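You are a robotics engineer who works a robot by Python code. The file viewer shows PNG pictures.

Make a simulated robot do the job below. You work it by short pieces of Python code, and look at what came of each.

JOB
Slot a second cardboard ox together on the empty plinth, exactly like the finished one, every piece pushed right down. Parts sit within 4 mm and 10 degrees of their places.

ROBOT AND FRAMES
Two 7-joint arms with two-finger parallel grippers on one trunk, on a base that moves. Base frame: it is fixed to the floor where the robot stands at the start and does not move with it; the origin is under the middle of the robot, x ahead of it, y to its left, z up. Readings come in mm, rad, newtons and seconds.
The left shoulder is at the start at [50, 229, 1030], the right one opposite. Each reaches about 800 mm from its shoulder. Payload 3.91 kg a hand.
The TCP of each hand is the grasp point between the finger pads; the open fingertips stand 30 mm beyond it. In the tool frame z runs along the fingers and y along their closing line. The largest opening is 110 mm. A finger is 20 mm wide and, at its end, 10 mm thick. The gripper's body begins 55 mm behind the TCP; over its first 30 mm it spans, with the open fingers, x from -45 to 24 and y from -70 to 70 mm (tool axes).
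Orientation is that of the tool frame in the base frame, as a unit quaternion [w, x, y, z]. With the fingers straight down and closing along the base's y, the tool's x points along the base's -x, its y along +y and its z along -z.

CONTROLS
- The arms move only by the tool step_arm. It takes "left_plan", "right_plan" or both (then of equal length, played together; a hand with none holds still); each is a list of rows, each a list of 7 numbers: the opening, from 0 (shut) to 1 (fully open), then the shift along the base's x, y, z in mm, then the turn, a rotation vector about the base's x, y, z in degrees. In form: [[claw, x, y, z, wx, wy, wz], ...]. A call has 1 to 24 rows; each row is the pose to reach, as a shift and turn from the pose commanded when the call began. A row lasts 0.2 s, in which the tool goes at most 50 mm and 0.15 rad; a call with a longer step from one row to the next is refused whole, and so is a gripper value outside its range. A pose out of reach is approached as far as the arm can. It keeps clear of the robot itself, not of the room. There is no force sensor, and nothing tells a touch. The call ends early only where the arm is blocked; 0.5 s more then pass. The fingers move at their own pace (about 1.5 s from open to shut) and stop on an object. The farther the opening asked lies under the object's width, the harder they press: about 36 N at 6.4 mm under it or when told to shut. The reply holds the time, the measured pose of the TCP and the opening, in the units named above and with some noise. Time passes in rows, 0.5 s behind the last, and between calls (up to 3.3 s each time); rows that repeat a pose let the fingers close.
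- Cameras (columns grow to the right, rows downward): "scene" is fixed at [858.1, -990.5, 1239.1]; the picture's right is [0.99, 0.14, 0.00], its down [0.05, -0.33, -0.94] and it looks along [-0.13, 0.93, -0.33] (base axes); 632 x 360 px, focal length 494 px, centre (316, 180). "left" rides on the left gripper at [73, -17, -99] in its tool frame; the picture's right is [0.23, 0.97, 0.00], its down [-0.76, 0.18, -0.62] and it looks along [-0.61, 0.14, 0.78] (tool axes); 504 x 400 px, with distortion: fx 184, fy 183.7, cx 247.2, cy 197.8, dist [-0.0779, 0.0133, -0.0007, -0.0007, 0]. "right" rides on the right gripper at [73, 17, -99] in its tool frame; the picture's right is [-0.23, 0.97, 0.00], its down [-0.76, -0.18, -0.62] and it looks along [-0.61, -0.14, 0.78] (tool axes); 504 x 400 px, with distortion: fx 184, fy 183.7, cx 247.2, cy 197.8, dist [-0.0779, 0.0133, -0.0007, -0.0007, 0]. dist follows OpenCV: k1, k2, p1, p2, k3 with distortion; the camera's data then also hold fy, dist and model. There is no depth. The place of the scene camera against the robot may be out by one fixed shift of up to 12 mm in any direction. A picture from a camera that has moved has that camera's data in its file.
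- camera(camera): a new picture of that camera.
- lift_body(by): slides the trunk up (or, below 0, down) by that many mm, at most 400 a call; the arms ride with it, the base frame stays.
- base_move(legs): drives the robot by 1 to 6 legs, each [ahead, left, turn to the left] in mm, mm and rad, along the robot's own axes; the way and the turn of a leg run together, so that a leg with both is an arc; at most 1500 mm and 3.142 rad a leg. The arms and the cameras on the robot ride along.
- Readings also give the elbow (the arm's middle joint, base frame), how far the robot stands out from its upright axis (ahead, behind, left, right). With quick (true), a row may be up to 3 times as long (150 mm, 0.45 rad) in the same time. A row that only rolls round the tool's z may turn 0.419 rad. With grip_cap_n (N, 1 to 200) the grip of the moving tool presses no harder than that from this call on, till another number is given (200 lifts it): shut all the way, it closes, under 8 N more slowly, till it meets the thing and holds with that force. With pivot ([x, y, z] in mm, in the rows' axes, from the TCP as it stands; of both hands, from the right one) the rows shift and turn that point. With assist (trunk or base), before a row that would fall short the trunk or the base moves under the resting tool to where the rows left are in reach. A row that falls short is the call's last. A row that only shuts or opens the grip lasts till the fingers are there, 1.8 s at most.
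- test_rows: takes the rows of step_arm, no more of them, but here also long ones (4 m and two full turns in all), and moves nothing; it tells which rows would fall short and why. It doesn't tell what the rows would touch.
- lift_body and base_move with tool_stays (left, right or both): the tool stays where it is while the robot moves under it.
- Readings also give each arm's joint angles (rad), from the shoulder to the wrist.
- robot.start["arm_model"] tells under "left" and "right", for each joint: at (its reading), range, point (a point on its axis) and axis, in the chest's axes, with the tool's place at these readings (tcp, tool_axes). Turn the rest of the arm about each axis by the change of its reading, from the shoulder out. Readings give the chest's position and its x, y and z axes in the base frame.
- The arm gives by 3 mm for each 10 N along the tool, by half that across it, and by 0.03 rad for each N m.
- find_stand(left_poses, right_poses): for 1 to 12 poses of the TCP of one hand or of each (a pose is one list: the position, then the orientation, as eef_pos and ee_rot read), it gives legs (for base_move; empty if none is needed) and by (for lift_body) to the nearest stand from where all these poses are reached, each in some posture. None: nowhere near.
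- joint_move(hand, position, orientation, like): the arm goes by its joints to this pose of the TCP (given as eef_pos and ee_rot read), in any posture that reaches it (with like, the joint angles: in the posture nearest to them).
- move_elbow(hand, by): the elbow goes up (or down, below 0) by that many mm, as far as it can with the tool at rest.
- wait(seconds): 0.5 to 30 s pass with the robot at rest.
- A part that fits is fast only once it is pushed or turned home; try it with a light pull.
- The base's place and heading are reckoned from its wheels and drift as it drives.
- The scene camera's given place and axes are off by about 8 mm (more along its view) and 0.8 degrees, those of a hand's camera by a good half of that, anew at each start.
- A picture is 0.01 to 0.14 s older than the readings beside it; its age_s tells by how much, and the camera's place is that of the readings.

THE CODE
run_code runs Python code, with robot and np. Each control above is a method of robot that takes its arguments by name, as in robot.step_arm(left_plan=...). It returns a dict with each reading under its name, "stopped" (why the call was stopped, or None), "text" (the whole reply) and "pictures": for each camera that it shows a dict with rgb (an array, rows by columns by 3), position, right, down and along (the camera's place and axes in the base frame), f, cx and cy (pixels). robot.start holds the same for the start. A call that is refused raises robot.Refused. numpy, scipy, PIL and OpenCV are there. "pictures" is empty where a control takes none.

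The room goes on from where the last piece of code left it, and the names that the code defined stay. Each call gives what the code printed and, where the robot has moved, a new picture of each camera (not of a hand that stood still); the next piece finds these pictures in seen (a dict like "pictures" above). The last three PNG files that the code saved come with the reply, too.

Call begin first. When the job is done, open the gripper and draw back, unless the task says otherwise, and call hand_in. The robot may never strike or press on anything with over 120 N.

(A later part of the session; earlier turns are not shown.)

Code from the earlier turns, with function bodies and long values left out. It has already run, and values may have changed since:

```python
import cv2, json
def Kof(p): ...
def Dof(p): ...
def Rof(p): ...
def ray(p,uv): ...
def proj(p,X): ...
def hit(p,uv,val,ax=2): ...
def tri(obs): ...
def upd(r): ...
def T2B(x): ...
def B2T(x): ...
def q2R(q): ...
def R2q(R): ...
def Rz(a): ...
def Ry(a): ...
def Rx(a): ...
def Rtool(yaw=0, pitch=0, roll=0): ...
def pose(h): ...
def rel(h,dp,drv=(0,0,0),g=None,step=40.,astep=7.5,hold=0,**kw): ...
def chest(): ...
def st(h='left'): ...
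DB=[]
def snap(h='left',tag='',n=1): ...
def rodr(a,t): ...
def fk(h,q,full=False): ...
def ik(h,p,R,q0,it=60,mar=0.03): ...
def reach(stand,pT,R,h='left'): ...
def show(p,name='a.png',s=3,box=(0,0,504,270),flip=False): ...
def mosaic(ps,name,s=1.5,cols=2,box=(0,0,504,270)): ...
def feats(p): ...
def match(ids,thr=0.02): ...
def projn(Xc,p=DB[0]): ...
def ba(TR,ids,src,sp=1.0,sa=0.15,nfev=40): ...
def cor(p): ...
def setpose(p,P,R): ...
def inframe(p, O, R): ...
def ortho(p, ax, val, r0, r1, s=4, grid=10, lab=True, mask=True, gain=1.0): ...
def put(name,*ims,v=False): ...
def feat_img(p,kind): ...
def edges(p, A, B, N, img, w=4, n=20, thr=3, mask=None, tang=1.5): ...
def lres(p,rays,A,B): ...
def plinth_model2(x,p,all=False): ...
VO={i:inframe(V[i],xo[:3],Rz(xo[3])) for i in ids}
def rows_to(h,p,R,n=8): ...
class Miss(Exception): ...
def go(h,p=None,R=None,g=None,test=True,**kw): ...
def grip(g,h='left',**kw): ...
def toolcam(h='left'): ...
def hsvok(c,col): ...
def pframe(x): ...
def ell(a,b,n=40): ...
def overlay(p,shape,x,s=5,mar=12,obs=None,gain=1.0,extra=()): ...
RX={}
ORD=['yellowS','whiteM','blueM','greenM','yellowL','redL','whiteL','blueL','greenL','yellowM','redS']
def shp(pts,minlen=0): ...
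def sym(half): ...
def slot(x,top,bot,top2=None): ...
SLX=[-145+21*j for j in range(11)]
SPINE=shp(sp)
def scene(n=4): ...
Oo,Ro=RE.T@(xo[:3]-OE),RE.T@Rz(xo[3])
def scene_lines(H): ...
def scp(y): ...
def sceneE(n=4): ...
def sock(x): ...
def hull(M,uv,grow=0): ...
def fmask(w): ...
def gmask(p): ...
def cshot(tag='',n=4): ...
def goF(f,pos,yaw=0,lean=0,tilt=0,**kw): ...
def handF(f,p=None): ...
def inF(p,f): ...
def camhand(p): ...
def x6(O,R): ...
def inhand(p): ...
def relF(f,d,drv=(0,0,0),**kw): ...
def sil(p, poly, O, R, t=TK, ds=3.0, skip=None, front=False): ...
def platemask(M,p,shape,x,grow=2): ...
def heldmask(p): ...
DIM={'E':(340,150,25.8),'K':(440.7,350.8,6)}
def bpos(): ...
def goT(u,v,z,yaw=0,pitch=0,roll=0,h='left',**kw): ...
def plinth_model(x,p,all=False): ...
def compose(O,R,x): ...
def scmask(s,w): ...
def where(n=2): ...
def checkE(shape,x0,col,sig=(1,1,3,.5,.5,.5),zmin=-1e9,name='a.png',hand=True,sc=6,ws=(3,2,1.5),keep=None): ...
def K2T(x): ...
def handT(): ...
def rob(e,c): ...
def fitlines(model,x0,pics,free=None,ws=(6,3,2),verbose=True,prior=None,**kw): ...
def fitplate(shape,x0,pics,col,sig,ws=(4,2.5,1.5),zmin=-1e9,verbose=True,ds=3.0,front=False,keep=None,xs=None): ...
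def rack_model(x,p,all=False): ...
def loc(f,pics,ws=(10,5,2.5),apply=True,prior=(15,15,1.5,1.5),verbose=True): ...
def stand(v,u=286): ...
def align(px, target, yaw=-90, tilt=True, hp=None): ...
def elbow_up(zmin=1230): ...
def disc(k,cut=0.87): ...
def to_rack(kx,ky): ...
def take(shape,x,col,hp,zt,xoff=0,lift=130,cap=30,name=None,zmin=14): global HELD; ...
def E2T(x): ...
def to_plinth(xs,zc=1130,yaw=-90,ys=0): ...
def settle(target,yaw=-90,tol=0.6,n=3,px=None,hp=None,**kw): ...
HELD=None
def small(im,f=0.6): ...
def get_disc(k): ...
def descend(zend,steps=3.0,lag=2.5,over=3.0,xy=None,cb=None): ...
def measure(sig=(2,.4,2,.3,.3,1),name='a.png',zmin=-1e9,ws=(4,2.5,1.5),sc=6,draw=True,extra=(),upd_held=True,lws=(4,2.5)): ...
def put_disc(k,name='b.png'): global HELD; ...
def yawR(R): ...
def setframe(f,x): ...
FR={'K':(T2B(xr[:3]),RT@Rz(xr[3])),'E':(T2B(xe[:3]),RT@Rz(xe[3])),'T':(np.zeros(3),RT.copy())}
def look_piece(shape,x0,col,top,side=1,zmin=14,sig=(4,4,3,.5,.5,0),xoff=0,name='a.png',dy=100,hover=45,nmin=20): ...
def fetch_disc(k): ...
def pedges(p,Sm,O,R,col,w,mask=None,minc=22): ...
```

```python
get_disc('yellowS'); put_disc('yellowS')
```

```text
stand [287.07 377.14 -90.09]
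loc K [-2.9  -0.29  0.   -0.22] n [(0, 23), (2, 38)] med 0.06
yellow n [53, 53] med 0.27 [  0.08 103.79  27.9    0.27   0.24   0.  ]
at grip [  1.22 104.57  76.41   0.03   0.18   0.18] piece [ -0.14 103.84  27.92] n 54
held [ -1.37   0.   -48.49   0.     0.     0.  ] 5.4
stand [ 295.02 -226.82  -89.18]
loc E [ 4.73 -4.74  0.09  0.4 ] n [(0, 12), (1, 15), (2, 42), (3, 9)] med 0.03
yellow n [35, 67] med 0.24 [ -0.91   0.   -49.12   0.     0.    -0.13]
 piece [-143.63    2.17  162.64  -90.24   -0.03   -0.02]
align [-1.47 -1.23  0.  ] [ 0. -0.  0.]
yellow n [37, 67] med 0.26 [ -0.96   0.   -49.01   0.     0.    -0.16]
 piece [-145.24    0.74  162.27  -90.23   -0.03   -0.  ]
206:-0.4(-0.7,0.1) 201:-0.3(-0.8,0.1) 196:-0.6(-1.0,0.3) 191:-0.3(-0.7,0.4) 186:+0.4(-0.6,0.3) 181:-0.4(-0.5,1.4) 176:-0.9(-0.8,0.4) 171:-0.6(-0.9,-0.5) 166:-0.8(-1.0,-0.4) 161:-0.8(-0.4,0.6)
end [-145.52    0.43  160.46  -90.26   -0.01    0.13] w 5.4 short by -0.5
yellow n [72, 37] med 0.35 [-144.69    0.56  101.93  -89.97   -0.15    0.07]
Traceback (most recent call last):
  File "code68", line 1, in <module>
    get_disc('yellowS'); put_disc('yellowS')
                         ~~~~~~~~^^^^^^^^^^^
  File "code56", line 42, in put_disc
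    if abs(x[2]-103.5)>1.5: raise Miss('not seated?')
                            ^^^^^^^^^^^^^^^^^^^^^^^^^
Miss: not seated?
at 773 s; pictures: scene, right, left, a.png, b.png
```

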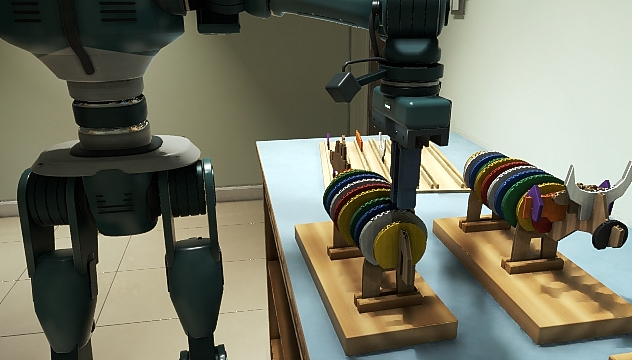

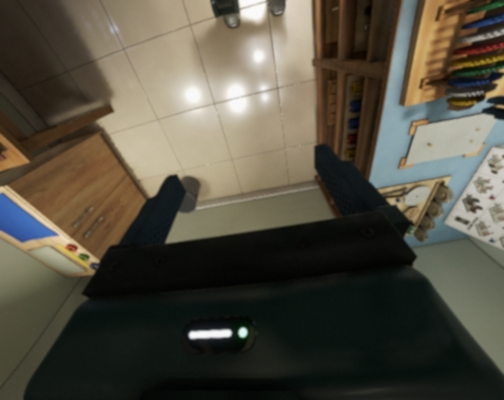

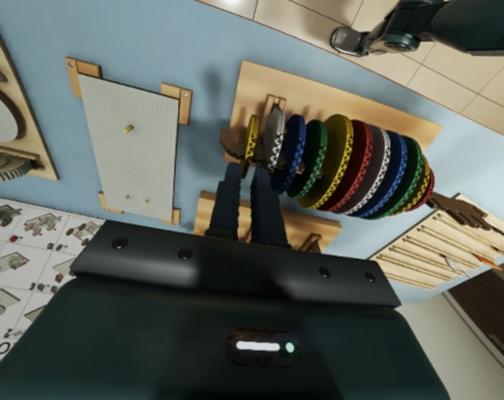

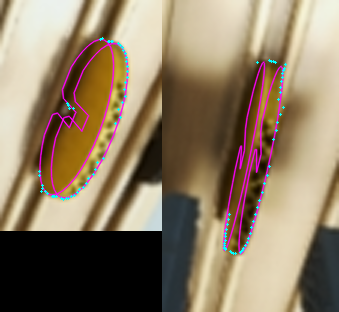

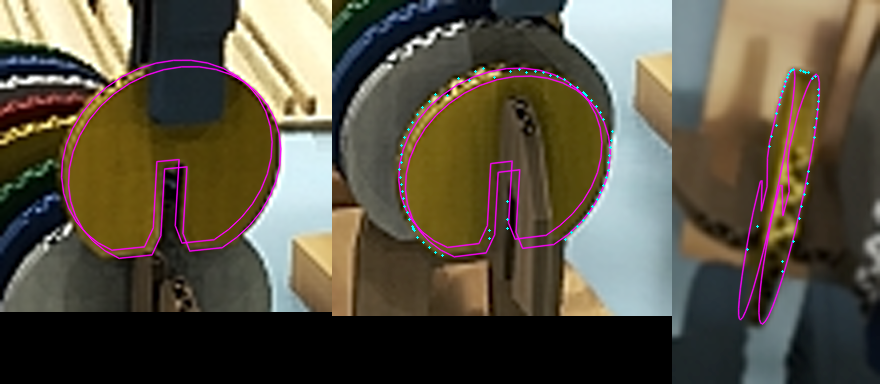

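```python
to_rack(100,60)
goF('K',[100,40,200],0); loc('K',[cshot('pick')])
HP=[]
for pos,tl in (([0,10,140],-45),([140,50,125],-45),([140,110,110],-45),([0,140,125],-40)):
    try:
        goF('K',[pos[0],pos[1],max(pos[2],handF('K')[2])],90,0,tl); goF('K',pos,90,0,tl); HP.append(inF(cshot('head',8),'K')); st()
    except Miss as e: print(pos,e)
print([p['position'] for p in HP]); mosaic(HP,'a.png')
```

```text
elbow 1220.1 -> 1243.7
stand [287.89 462.19 -89.73]
loc K [-4.25 -2.26  0.    0.05] n [(0, 23), (2, 35)] med 0.06
[0, 10, 140] left hand would fall short: row 6, 7, 8 (row 6: the arm is stretched; short by 9.0 mm and 0.14 rad; no clear posture reaches the last pose from here; it does with the base 71.0 mm ahead and 71.0 to the left; it does with the tool turned by [-0.192, -0.419, 0.262] rad about the base axes; with assist the robot looks for a place from which the rows are in reach)
left T [881.09 187.92 951.7 ] rpy [173.77 -45.03  -0.11] w 30.6 q [0.792, 1.349, -1.372, 0.679, -0.754, 1.749, 0.588] elb [ 811.23  348.12 1216.7 ]
left T [822.4  195.72 935.5 ] rpy [173.45 -45.23  -0.25] w 30.6 q [0.696, 1.491, -1.388, 1.089, -0.668, 1.503, 0.702] elb [ 814.56  381.79 1244.2 ]
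left T [776.39  60.19 951.2 ] rpy [173.37 -39.82   0.06] w 30.6 q [0.939, 1.218, -1.278, 0.969, -0.944, 1.536, 1.019] elb [ 793.36  303.33 1207.2 ]
[array([156.4 , -73.06, 140.8 ]), array([157.17, -14.37, 124.93]), array([ 17.08,  18.43, 151.14])]
at 793 s; pictures: scene, right, left, a.png
```

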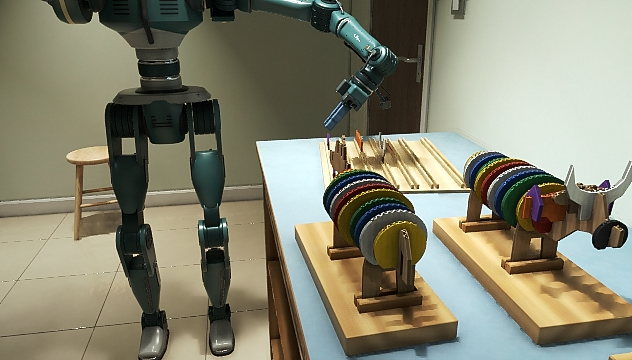

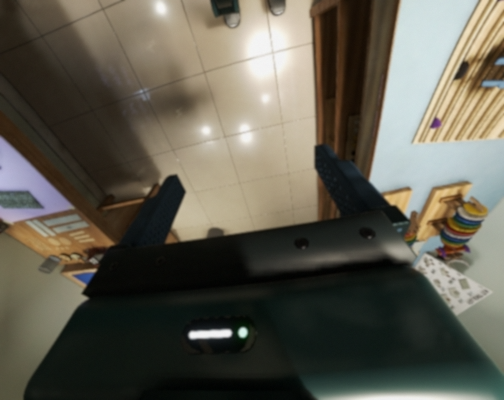

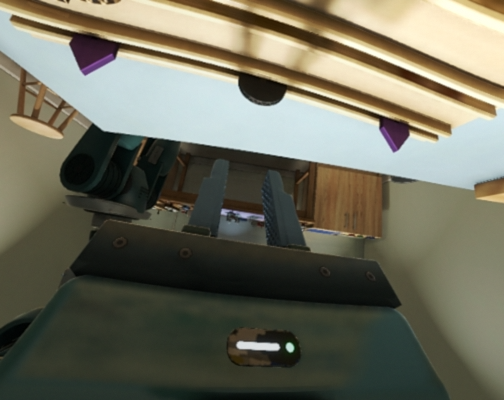

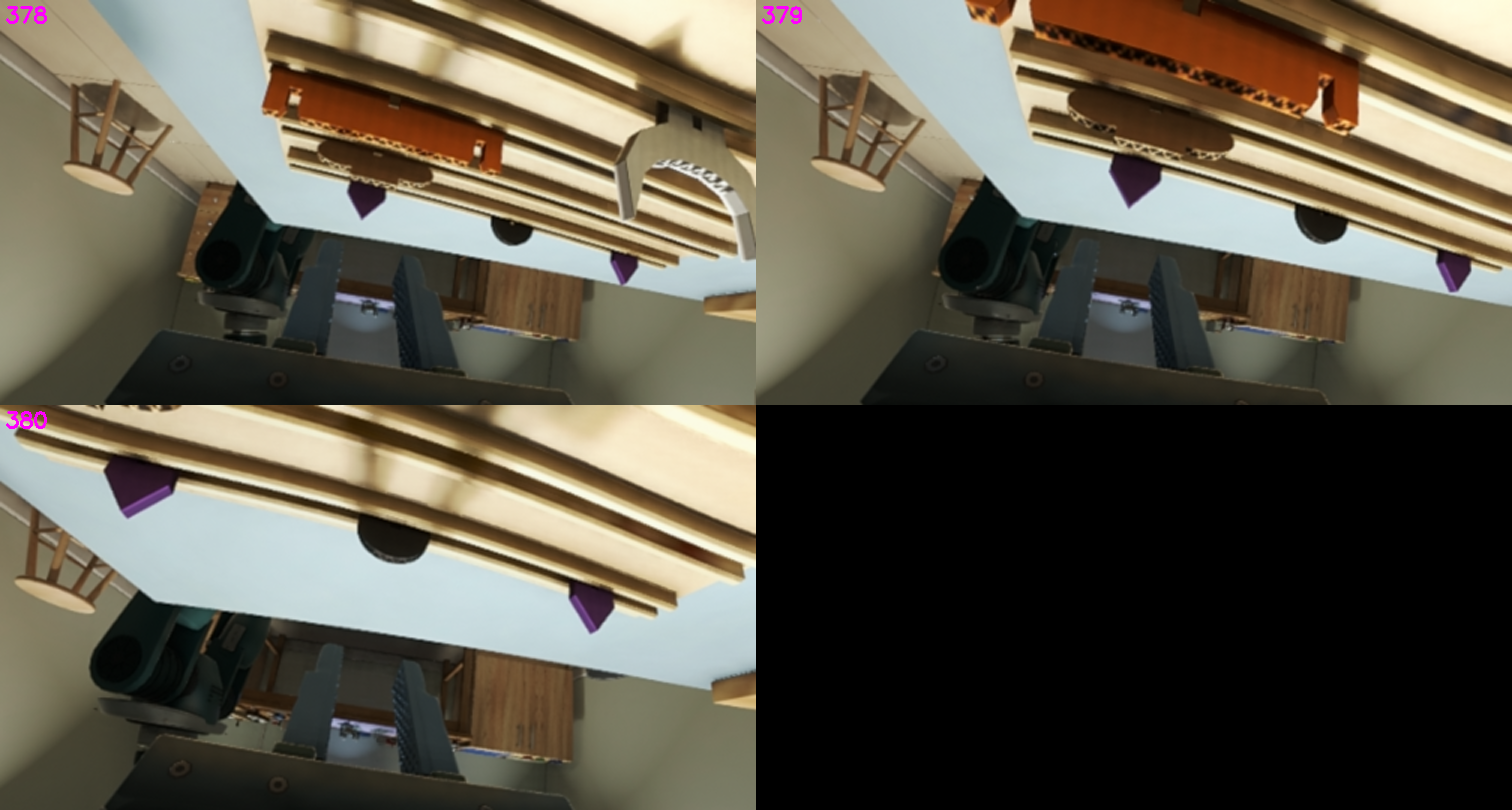

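```python
goF('K',[0,140,170],90,0,-40); goF('K',[20,20,170],90,0,-25); HP.append(inF(cshot('head',8),'K')); print(HP[-1]['position'])
r1=np.hstack([ortho(HP[0],1,55.1,(70,215),(0,56),6,gain=1.5,grid=5),ortho(HP[1],1,101.3,(92,192),(0,56),6,gain=1.8,grid=5)])
r2=np.hstack([ortho(HP[3],1,9,(-55,55),(0,92),6,gain=1.2,grid=5),ortho(HP[2],1,147.4,(-32,32),(0,92),6,gain=2,grid=5),ortho(HP[1],1,147.4,(112,172),(0,92),6,gain=1.6,grid=5)])
put('a.png',r1,r2,v=True)
so=inframe(sceneE(8),Oo,Ro)
put('b.png',ortho(so,0,173,(-35,35),(90,145),6,gain=1.5,grid=5),ortho(so,0,137.3,(-55,55),(110,210),6,gain=1.2,grid=5),ortho(so,0,91.5,(-75,10),(90,170),6,gain=1.2,grid=5))
put('c.png',ortho(VO[10],1,-54,(60,120),(100,170),7,gain=1.4,grid=5),ortho(VO[8],1,-54,(60,120),(100,170),7,gain=1.4,grid=5),ortho(VO[6],0,108.3,(-55,55),(110,175),6,gain=1.5,grid=5))
```

```text
[ 37.78 -90.48 228.47]
at 795 s; pictures: scene, left, a.png, b.png, c.png
```

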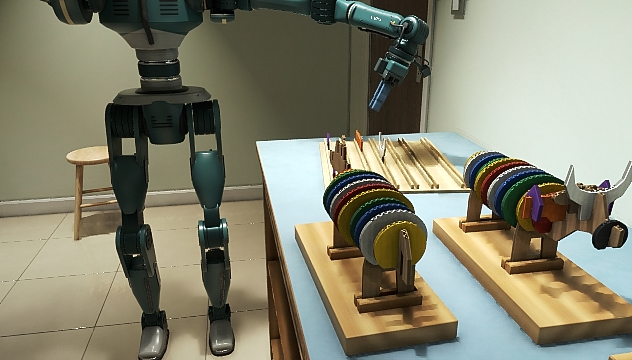

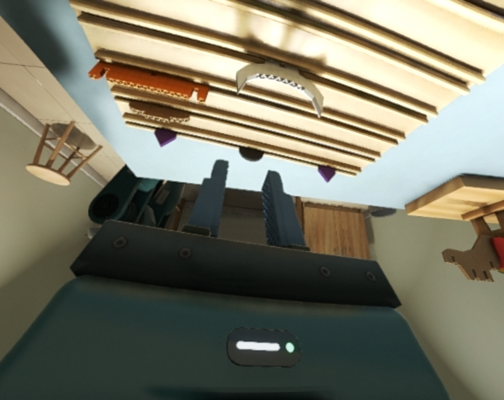

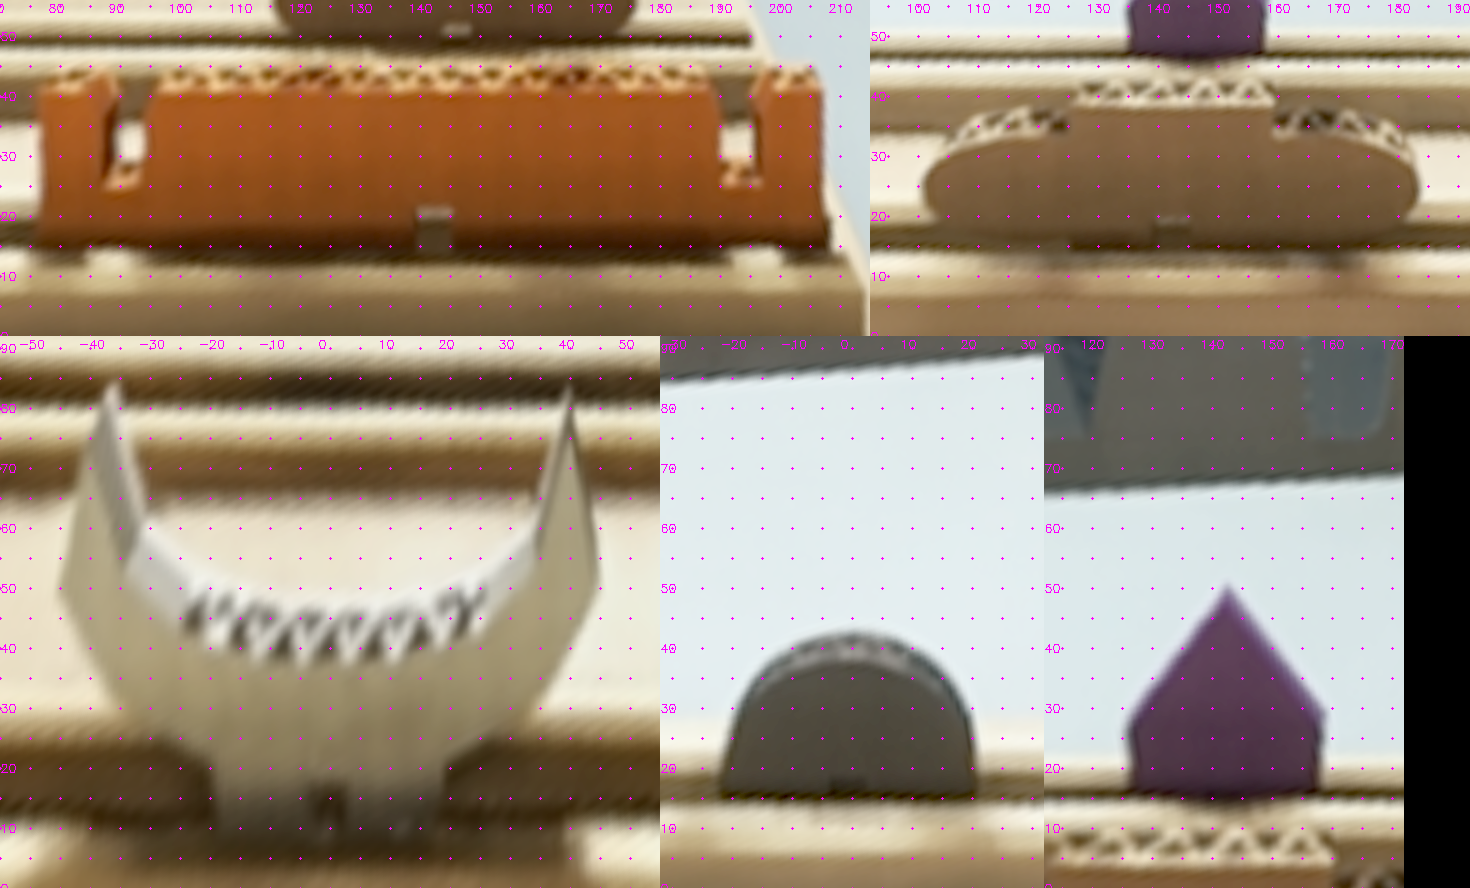

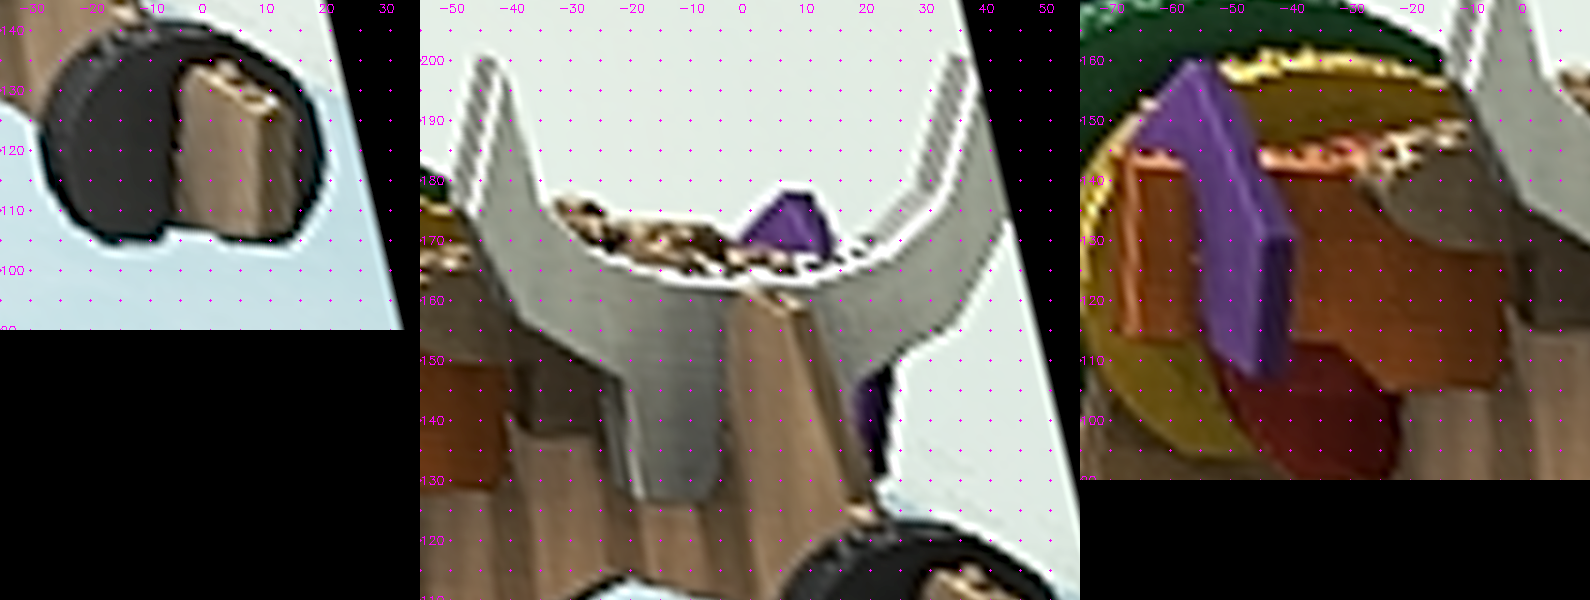

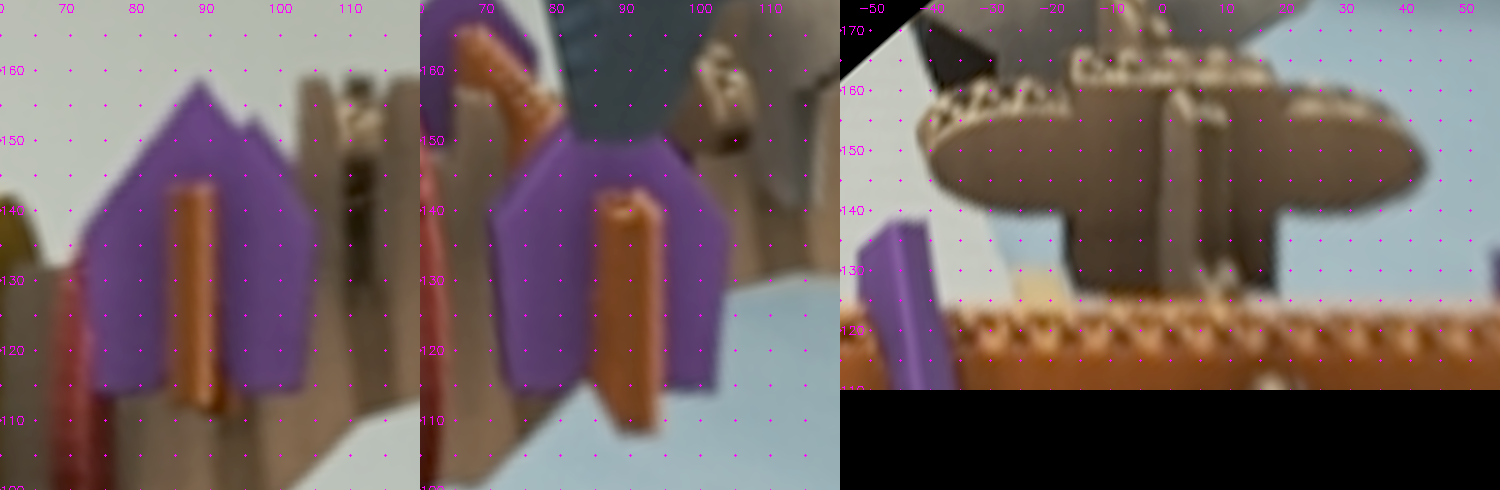

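```python
def sl(bot): return [(3.5,0),(3.5,bot+6),(6,bot)]
def symshape(right): return shp(right+[(-x,z) for x,z in right[::-1] if x!=0])
t0=np.arcsin(0.87)
NOSE=symshape(sl(-14.3)+[(21.7*np.cos(q),2+18.7*np.sin(q)) for q in np.linspace(-t0,np.pi/2,13)[:-1]]+[(0,20.7)])
BAR=symshape(sl(-18)+[(18.5,-18),(27,-9),(65,-9),(65,18.5),(57,18.5),(54.5,12.5),(54.5,3.5),(47.5,3.5),(47.5,12.5),(45,18.5),(0,18.5)])
BROW=symshape(sl(-17)+[(17,-17),(17,-2)]+[(21+20.3*np.cos(q),6.5+8.6*np.sin(q)) for q in np.linspace(-1.4,1.4,9)]+[(17,15),(17,19.5),(0,19.5)])
HORN=symshape(sl(-17)+[(17.5,-17),(19.5,4),(35,13),(45,33),(40.7,59),(34.5,36),(24,24.5),(12,20.8),(0,20)])
EAR=symshape(sl(-12)+[(14.5,-12),(16.3,11),(0,32.5)])
pk=HP
for nm,shape,col,x0 in (('nose',NOSE,'black',[0,150.4,17,0,0,0]),('bar',BAR,'orange',[142.2,58.1,21,0,0,0]),('brow',BROW,'brown',[142.2,104.3,18,0,0,0]),('horn',HORN,'white',[0,12,17.5,0,0,0]),('ear1',EAR,'purple',[142.2,150.4,14,0,0,0]),('ear2',EAR,'purple',[-142.2,150.4,14,0,0,0])):
    RX[nm],ob=fitplate(shape,x0,pk,col,(2,.3,3,0,0,0),zmin=19)
goF('K',[20,60,180],45,0,0); goF('K',[20,70,180],0)
x,hp=look_piece(NOSE,[0,150.4,16.5,0,0,0],'black',37,side=-1,sig=(3,3,.5,.3,.3,0),xoff=17,dy=80,hover=55,nmin=8,zmin=17); st()
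```

```text
black n [24, 24, 27, 28] med 0.27 [ -0.59 150.47  16.44   0.     0.     0.  ]
orange n [67, 29, 0, 61] med 0.59 [141.93  57.59  21.26   0.     0.     0.  ]
brown n [47, 39, 0, 44] med 0.56 [142.09 104.22  18.67   0.     0.     0.  ]
white n [55, 0, 0, 53] med 0.50 [ 0.18 12.08 19.36  0.    0.    0.  ]
purple n [29, 30, 25, 25] med 0.22 [141.87 150.72  14.47   0.     0.     0.  ]
purple n [26, 26, 26, 24] med 0.28 [-143.06  150.17   14.76    0.      0.      0.  ]
loc K [ 0.73 -0.61  0.   -0.07] n [(0, 29), (2, 30)] med 0.09
black n [22, 14] med 0.16 [ -1.51 149.5   16.29   0.03  -0.     0.  ]
left T [768.04  77.52 916.5 ] rpy [83.37  0.16  0.02] w 30.6 q [1.018, 1.382, -1.475, 1.611, -1.698, 1.127, 0.108] elb [ 808.05  347.03 1236.5 ]
at 801 s; pictures: scene, left, a.png
```

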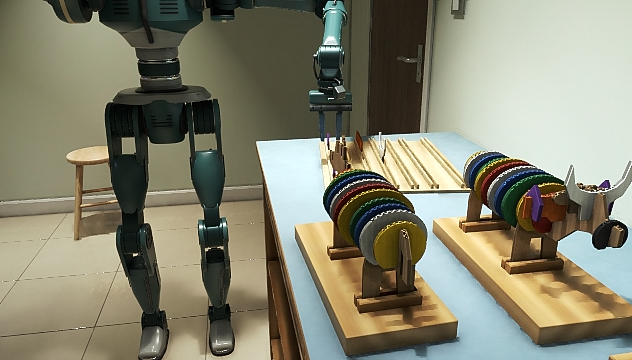

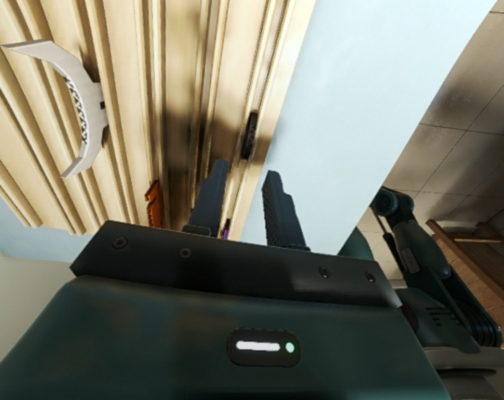

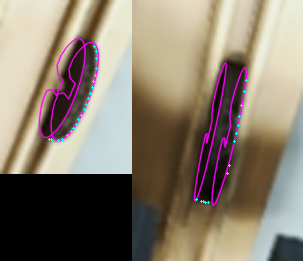

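```python
def take(shape,x,col,hp,zt,xoff=0,lift=130,cap=30,name=None,zmin=14):
    global HELD
    relF('K',[x[0]+xoff-hp[0],x[1]-hp[1],0],[0,0,-hp[3]])
    relF('K',[0,0,zt+2-hp[2]],step=15)
    for it in range(3):
        c=inF(cshot('pick'),'K'); hc=x6(*camhand(c))
        xc,ob=fitplate(shape,x[:6],[c],col,(.7,3,.3,0,0,0),ws=(4,2.5,1.5),zmin=zmin,verbose=False)
        d=np.array([xc[0]+xoff-hc[0],xc[1]-hc[1],zt-hc[2]]); print('at grip',hc[:3],'piece',xc[:3],'n',len(ob[0][3]))
        if np.abs(d).max()>5: raise Miss('off centre')
        if it==2 or (abs(d[0])<0.9 and abs(d[1])<0.7 and abs(d[2])<0.9): break
        relF('K',d)
    w=grip(0,grip_cap_n=cap)
    if not 3.5<w<7: raise Miss('bad grip %s'%w)
    HELD=dict(shape=shape,col=col,x=np.array([xc[0]-hc[0],0,xc[2]-hc[2],0,0,0.]))
    relF('K',[0,0,24],step=8); relF('K',[0,0,lift-24],step=30); e=cshot('held'); print('held',HELD['x'],e['w'])
    if name: put(name,overlay(c,shape,xc,4,mar=25),overlay(inhand(e),shape,HELD['x'],4,mar=25))
take(NOSE,x,'black',hp,49.3,xoff=17.5,name='b.png',zmin=15)
to_plinth(170,ys=-17.5)
goF('E',[170,0.2+HELD['x'][0],135+14.3+22-HELD['x'][2]],-90); st()
px,hp=measure(sig=(1.5,0,1,0,0,1),ws=(3,2,1.5),name='a.png',sc=7)
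```

```text
at grip [ 16.14 149.7   52.5 ] piece [ -1.54 149.81  16.28] n 17
at grip [ 15.72 149.5   49.26] piece [ -1.79 149.81  16.25] n 19
held [-17.51   0.   -33.01   0.     0.     0.  ] 4.7
stand [282.15  85.69 -90.  ]
loc E [ 2.93 -0.61 -1.32  0.33] n [(0, 18), (1, 12), (2, 33), (3, 23)] med 0.04
left T [ 718.32 -353.29 1050.1 ] rpy [ 5.37 -0.11 -0.02] w 4.7 q [1.124, 1.29, -1.145, 1.716, -1.691, 1.583, -1.103] elb [ 811.54  -65.2  1239.7 ]
black n [29, 24] med 0.43 [-17.87   0.   -32.94   0.     0.     0.17]
 piece [170.24   0.78 170.12 -89.8    0.04   0.38]
at 818 s; pictures: scene, right, left, b.png, a.png
```

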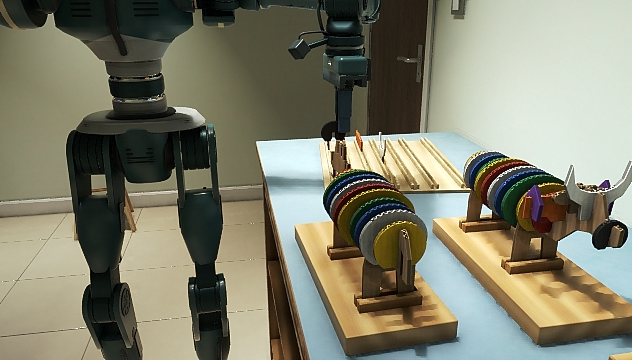

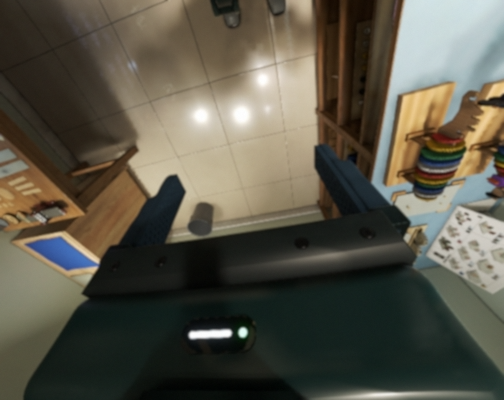

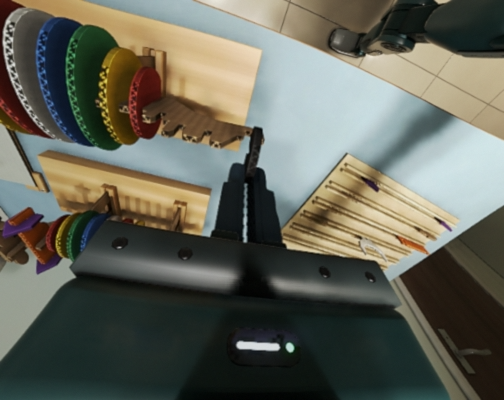

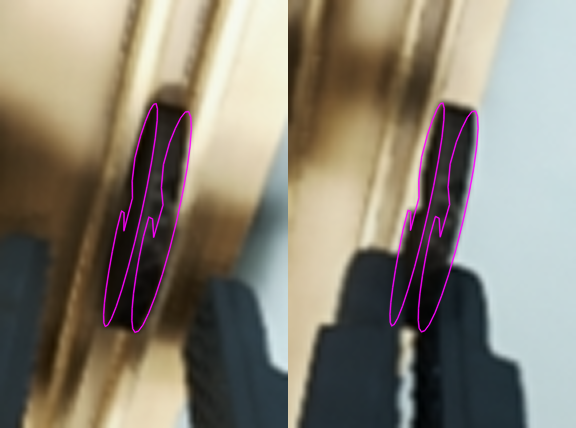

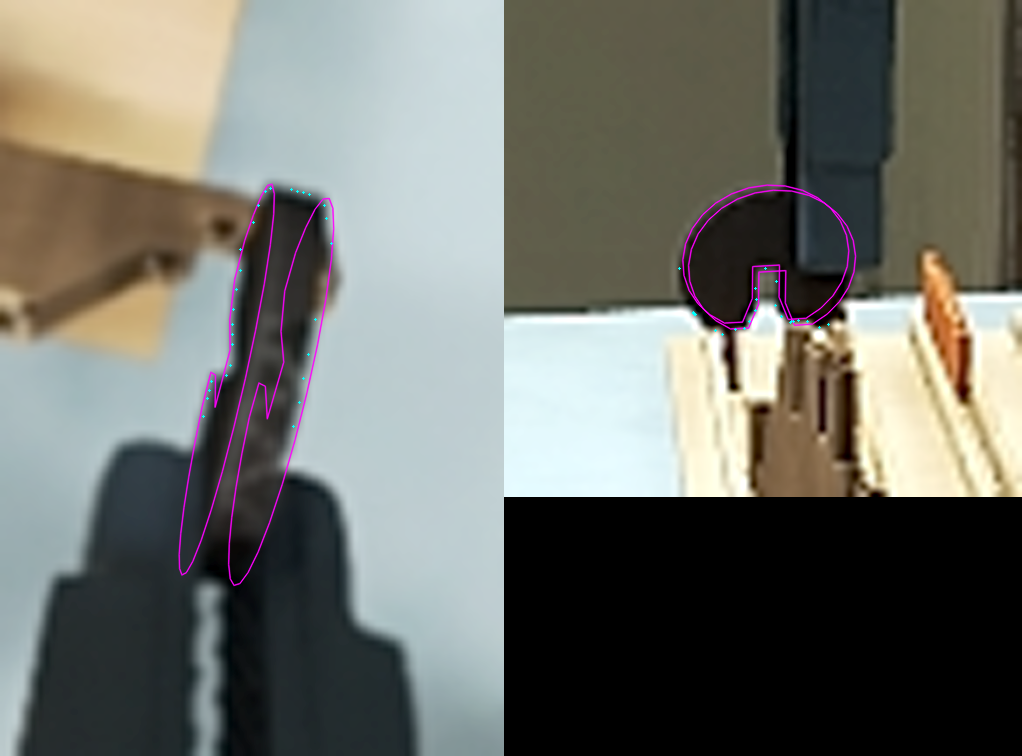

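```python
PARTS={}   # placed head parts: name -> (shape,x)
def spinefit(xmin=78,name='a.png'):
    a=cshot('sp'); loc('E',[a],ws=(4,2.5),prior=(5,5,1,.5),verbose=False); a=inF(heldmask(a),'E'); s=sceneE()
    HO,HR=camhand(a); s['mask']=scmask(inframe(s,HO,HR),a['w'])
    if HELD is not None: platemask(s['mask'],inframe(s,HO,HR),HELD['shape'],HELD['x'],0)
    for k_ in ORD[4:]:
        platemask(s['mask'],s,disc(k_),[SLX[ORD.index(k_)],.5,103,-90,0,0],0); platemask(a['mask'],a,disc(k_),[SLX[ORD.index(k_)],.5,103,-90,0,0],0)
    for sh,xx in PARTS.values(): platemask(a['mask'],a,sh,xx,0)
    kp=lambda p,Sm:Sm[:,0]>xmin
    xa,oa=fitplate(SPINE,[0,.3,-.7,0,0,0],[a],'brown',(2,2,0,0,0,0),ws=(2.5,1.5),keep=kp)
    xb,ob=fitplate(SPINE,[0,.3,-.7,0,0,0],[s],'brown',(0,2,1,0,0,0),ws=(2,1.5),keep=kp)
    HEADS=(SPINE[0][SPINE[0][:,0]>70],None)
    put(name,overlay(a,HEADS,xa,6,obs=oa[0][3],mar=8,gain=1.3),overlay(s,HEADS,xb,10,obs=ob[0][3],mar=10))
    return xa,xb
relF('E',[28,0,0]); xa,xb=spinefit()
```

```text
brown n [113] med 0.40 [-1.83 -1.22 -0.7   0.    0.    0.  ]
brown n [95] med 0.44 [ 0.   -0.09 -0.45  0.    0.    0.  ]
at 819 s; pictures: scene, left, a.png
```

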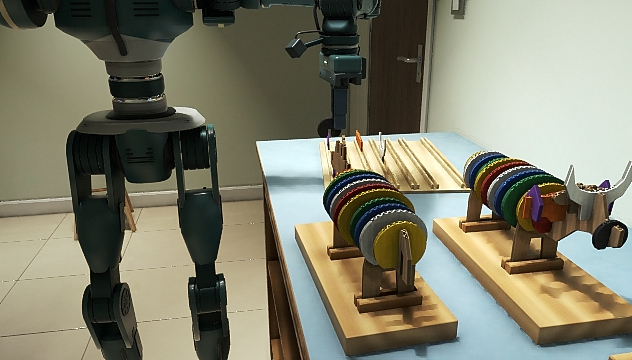

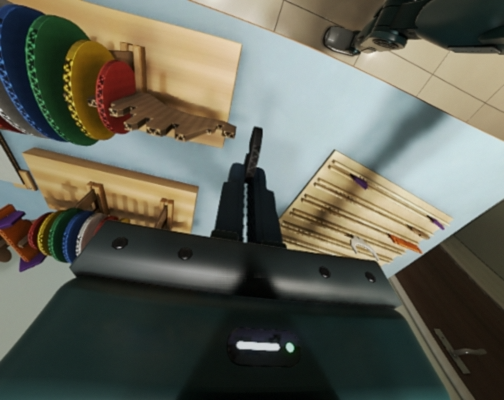

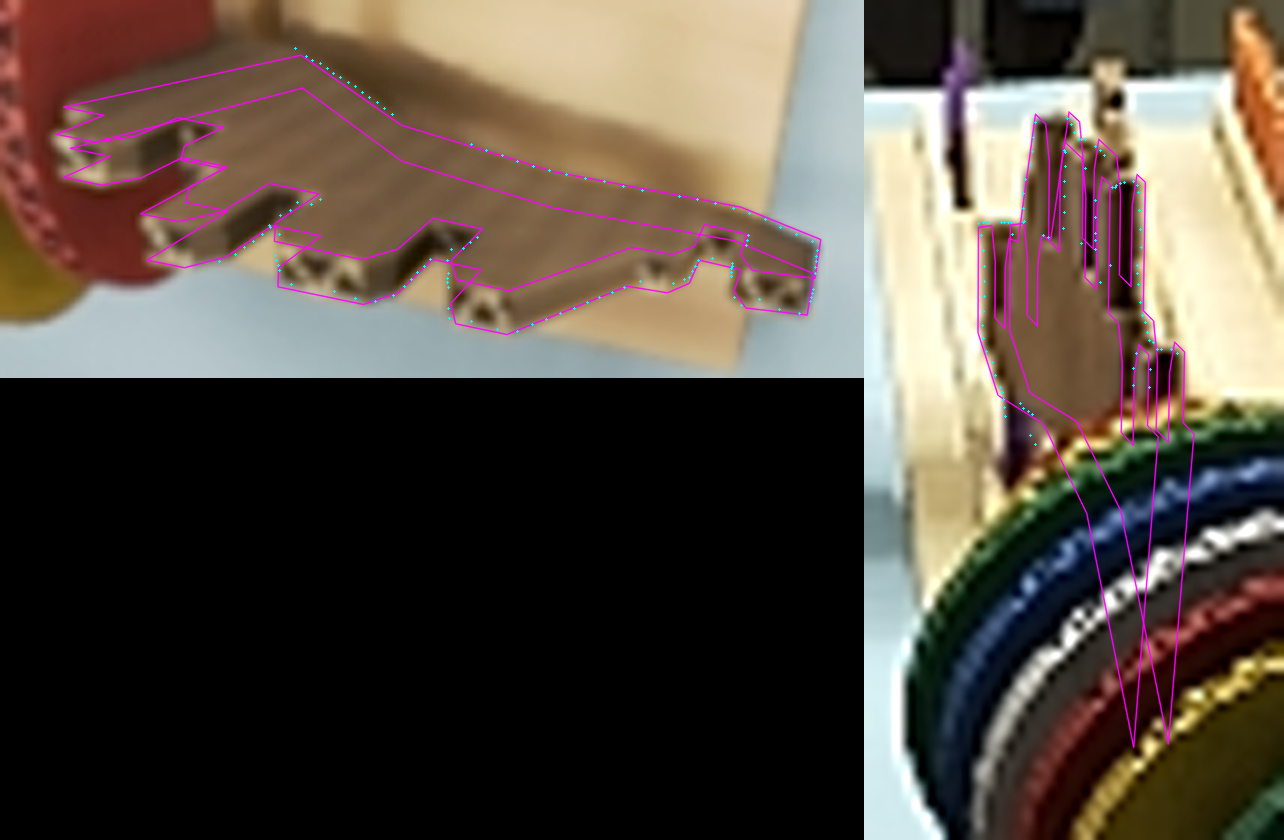

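```python
a=inF(heldmask(cor(DB[-1])),'E')
print(x6(*camhand(a)))
fitplate(SPINE,[0,.3,-.7,0,0,0],[a],'brown',(2,2,0,0,0,0),ws=(2.5,1.5),keep=lambda p,Sm:Sm[:,0]>160)
fitplate(SPINE,[0,.3,-.7,0,0,0],[a],'brown',(2,2,2,0,0,0),ws=(2.5,1.5),keep=lambda p,Sm:Sm[:,0]>78)
relF('E',[-28-1.8,-0.8,-15])
xa,xb=spinefit(name='b.png')
px,hp=measure(sig=(1,0,.7,0,0,.5),ws=(2,1.5),name='a.png',sc=7)
```

```text
[198.28 -17.19 202.65 -89.87   0.06   0.23]
brown n [36] med 0.25 [-2.  -1.4 -0.7  0.   0.   0. ]
brown n [140] med 0.34 [-1.93 -1.51 -1.47  0.    0.    0.  ]
brown n [84] med 0.36 [-1.35 -0.97 -0.7   0.    0.    0.  ]
brown n [55] med 0.58 [ 0.    0.31 -0.93  0.    0.    0.  ]
black n [31, 17] med 0.43 [-17.93   0.   -32.87   0.     0.     0.22]
 piece [167.6   -0.34 155.53 -89.83   0.07   0.46]
at 821 s; pictures: scene, left, b.png, a.png
```

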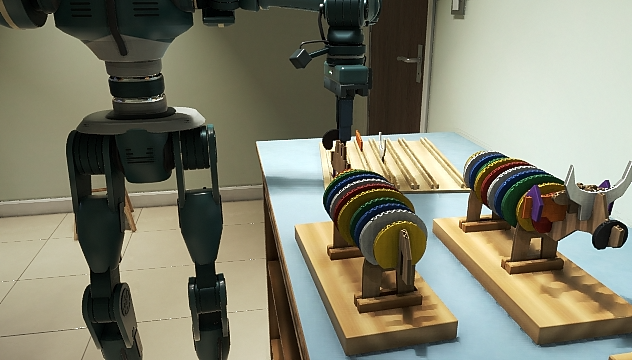

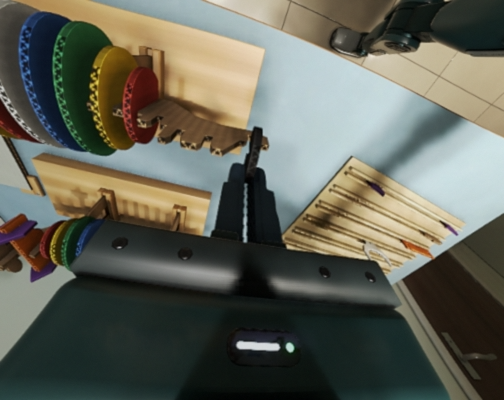

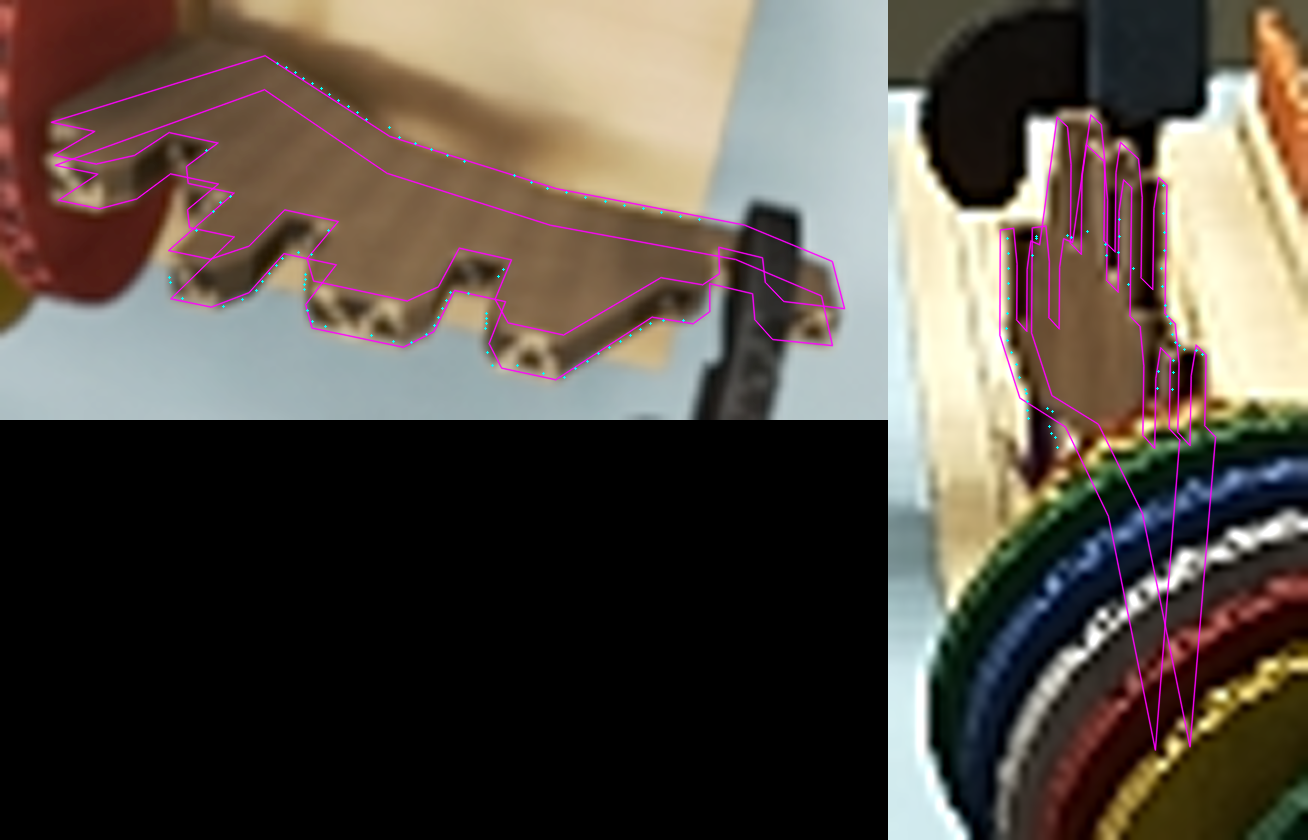

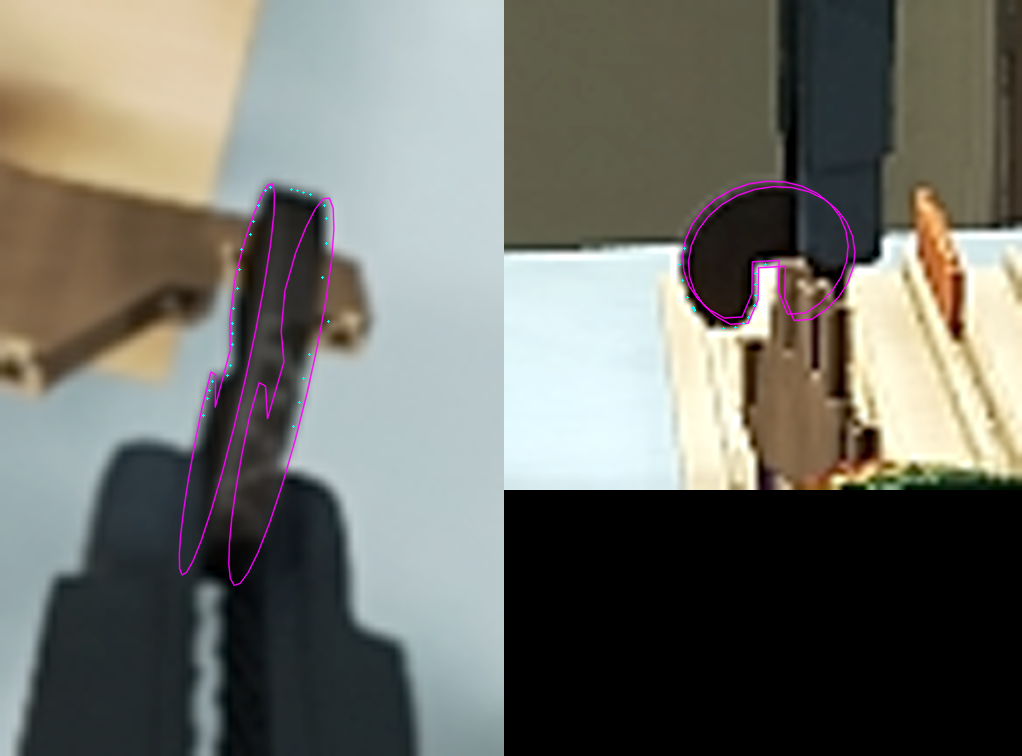

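```python
def tailz():
    x,ob=fitplate(disc('yellowS'),[-145,.6,102.3,-90,0,0],[sceneE(2)],'yellow',(0,1,3,0,0,0),ws=(3,1.5),verbose=False); return x[2]
TZ=tailz(); print('tail',TZ)
def tailcb(h):
    t=tailz()-TZ
    if t>0.9: print('TAIL UP %.1f at hand z %.1f'%(t,h[2])); return True
    return False
def release(name_,shape,x0,col,sig=(1,1,3,.5,1,.5),name='b.png',open_=10,up=35,keep=None):
    global HELD
    grip(open_/110); upd(robot.wait(seconds=0.5)); relF('E',[0,0,up],step=7); HELD=None
    a=cshot('chk'); loc('E',[a],ws=(4,2.5),prior=(5,5,2,.5),verbose=False); ps=[sceneE(),inF(a,'E')]
    x,ob=fitplate(shape,x0,ps,col,sig,ws=(3,2,1.5),keep=keep); PARTS[name_]=(shape,x)
    put(name,*[overlay(p,shape,x,6,obs=o[3],mar=16,gain=1.2) for p,o in zip(ps,ob)]); print('tail',tailz()-TZ)
    return x
relF('E',[0.8,-0.1,0])
h,z=descend(117.6-HELD['x'][2],steps=3,over=0,lag=2,xy=np.array([168.4,-0.45])+hp[:2]-px[:2],cb=tailcb)
print('tail',tailz()-TZ)
a=inF(cor(DB[-1]),'E'); put('a.png',cv2.resize(a['rgb'][100:200,190:300],None,fx=6,fy=6,interpolation=cv2.INTER_CUBIC),cv2.resize(scene()['rgb'][115:195,305:375],None,fx=8,fy=8,interpolation=cv2.INTER_CUBIC))
```

```text
tail 103.10698848248049
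Traceback (most recent call last):
  File "code75", line 17, in <module>
    h,z=descend(117.6-HELD['x'][2],steps=3,over=0,lag=2,xy=np.array([168.4,-0.45])+hp[:2]-px[:2],cb=tailcb)
        ~~~~~~~^^^^^^^^^^^^^^^^^^^^^^^^^^^^^^^^^^^^^^^^^^^^^^^^^^^^^^^^^^^^^^^^^^^^^^^^^^^^^^^^^^^^^^^^^^^^
  File "code56", line 7, in descend
    relF('E',[e[0],e[1],-d]); z-=d; h,c=where(); log.append('%.0f:%+.1f(%.1f,%.1f)'%(z,h[2]-z,h[0]-xy[0],h[1]-xy[1]))
                                        ~~~~~^^
  File "code37", line 9, in where
    a=cshot('w',n); x=loc('E',[a],ws=(4,2.5),prior=(5,5,3,.5),apply=False,verbose=False)
                      ~~~^^^^^^^^^^^^^^^^^^^^^^^^^^^^^^^^^^^^^^^^^^^^^^^^^^^^^^^^^^^^^^^
  File "code42", line 51, in loc
    if abs(x[2])>3.5 or np.abs(x[:2]).max()>25 or abs(x[3])>2.5: raise Miss('implausible localisation')
                                                                 ^^^^^^^^^^^^^^^^^^^^^^^^^^^^^^^^^^^^^^
Miss: implausible localisation
at 832 s; pictures: scene, left
```

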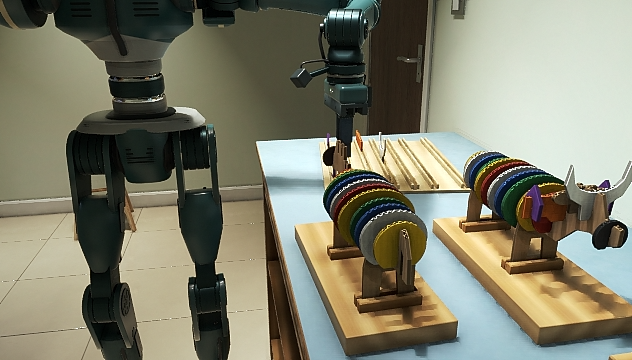

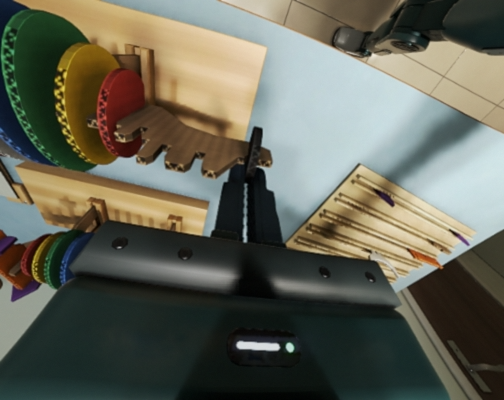

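```python
def oxmask(p):
    M=p['mask'].copy(); 
    platemask(M,p,(SPINE[0][SPINE[0][:,0]<85],None),[0,0,0,0,0,0],1); platemask(M,p,(SPINE[0][SPINE[0][:,0]>75],None),[0,0,0,0,0,0],1)
    for k_ in ORD: platemask(M,p,disc(k_),[SLX[ORD.index(k_)],.5,103,-90,0,0],1)
    for sh,xx in PARTS.values(): platemask(M,p,sh,xx,1)
    q=dict(p);q['mask']=M;return q
def loc(f,pics,ws=(10,5,2.5),apply=True,prior=(15,15,1.5,1.5),verbose=True):
    ps=[inF(heldmask(p),f) for p in pics]
    if f=='E': ps=[oxmask(p) for p in ps]; prior=list(prior); prior[2]=min(prior[2],1.0)
    x,ob,r=fitlines(plinth_model if f=='E' else rack_model,[0,0,0,0,*DIM[f]],ps,free=[0,1,2,3] if f=='E' else [0,1,3],ws=ws,verbose=False,prior=list(prior)+[1,1,1])
    if verbose: print('loc',f,x[:4],'n',[(k//2,len(e)) for ip,k,e in ob],'med %.2f'%np.median(np.abs(r)))
    if abs(x[2])>3.5 or np.abs(x[:2]).max()>25 or abs(x[3])>2.5: raise Miss('implausible localisation')
    if apply: setframe(f,x)
    return x
print(FR['E'][0][2])
for p in DB[-12:]:
    q=cor(p); x=loc('E',[q],ws=(4,2.5),prior=(5,5,3,.5),apply=False,verbose=(p is DB[-1])); print(handF('E',p)[:3],x6(*camhand(inframe(inF(q,'E'),x[:3],Rz(x[3]))))[:3])
print('tail',tailz()-TZ)
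a=inF(cor(DB[-1]),'E'); put('a.png',cv2.resize(a['rgb'][100:200,190:300],None,fx=6,fy=6,interpolation=cv2.INTER_CUBIC),cv2.resize(scene()['rgb'][115:195,305:375],None,fx=8,fy=8,interpolation=cv2.INTER_CUBIC))
```

```text
847.277187432282
[168.1  -17.88 188.72] [167.62 -18.4  188.32]
[167.92 -19.32 188.82] [168.79 -18.68 188.4 ]
[168.94 -18.45 184.12] [170.07 -17.98 183.47]
[167.07 -17.99 182.32] [168.4  -17.41 181.77]
[168.33 -19.39 179.32] [168.15 -18.37 179.66]
[167.68 -19.12 175.32] [168.15 -18.2  175.24]
[167.68 -18.35 173.42] [168.18 -18.1  173.44]
[167.12 -18.66 169.22] [168.15 -18.15 170.39]
[168.1  -18.64 168.12] [168.3  -18.12 166.86]
[168.63 -18.43 162.92] [168.4  -17.86 163.32]
[167.67 -19.65 161.82] [168.01 -18.87 161.47]
loc E [ 0.02 -1.07 -0.   -0.01] n [(0, 10), (2, 19)] med 0.04
[168.69 -20.08 158.42] [167.98 -18.79 158.09]
tail -0.045058271261495975
at 832 s; pictures: a.png
```

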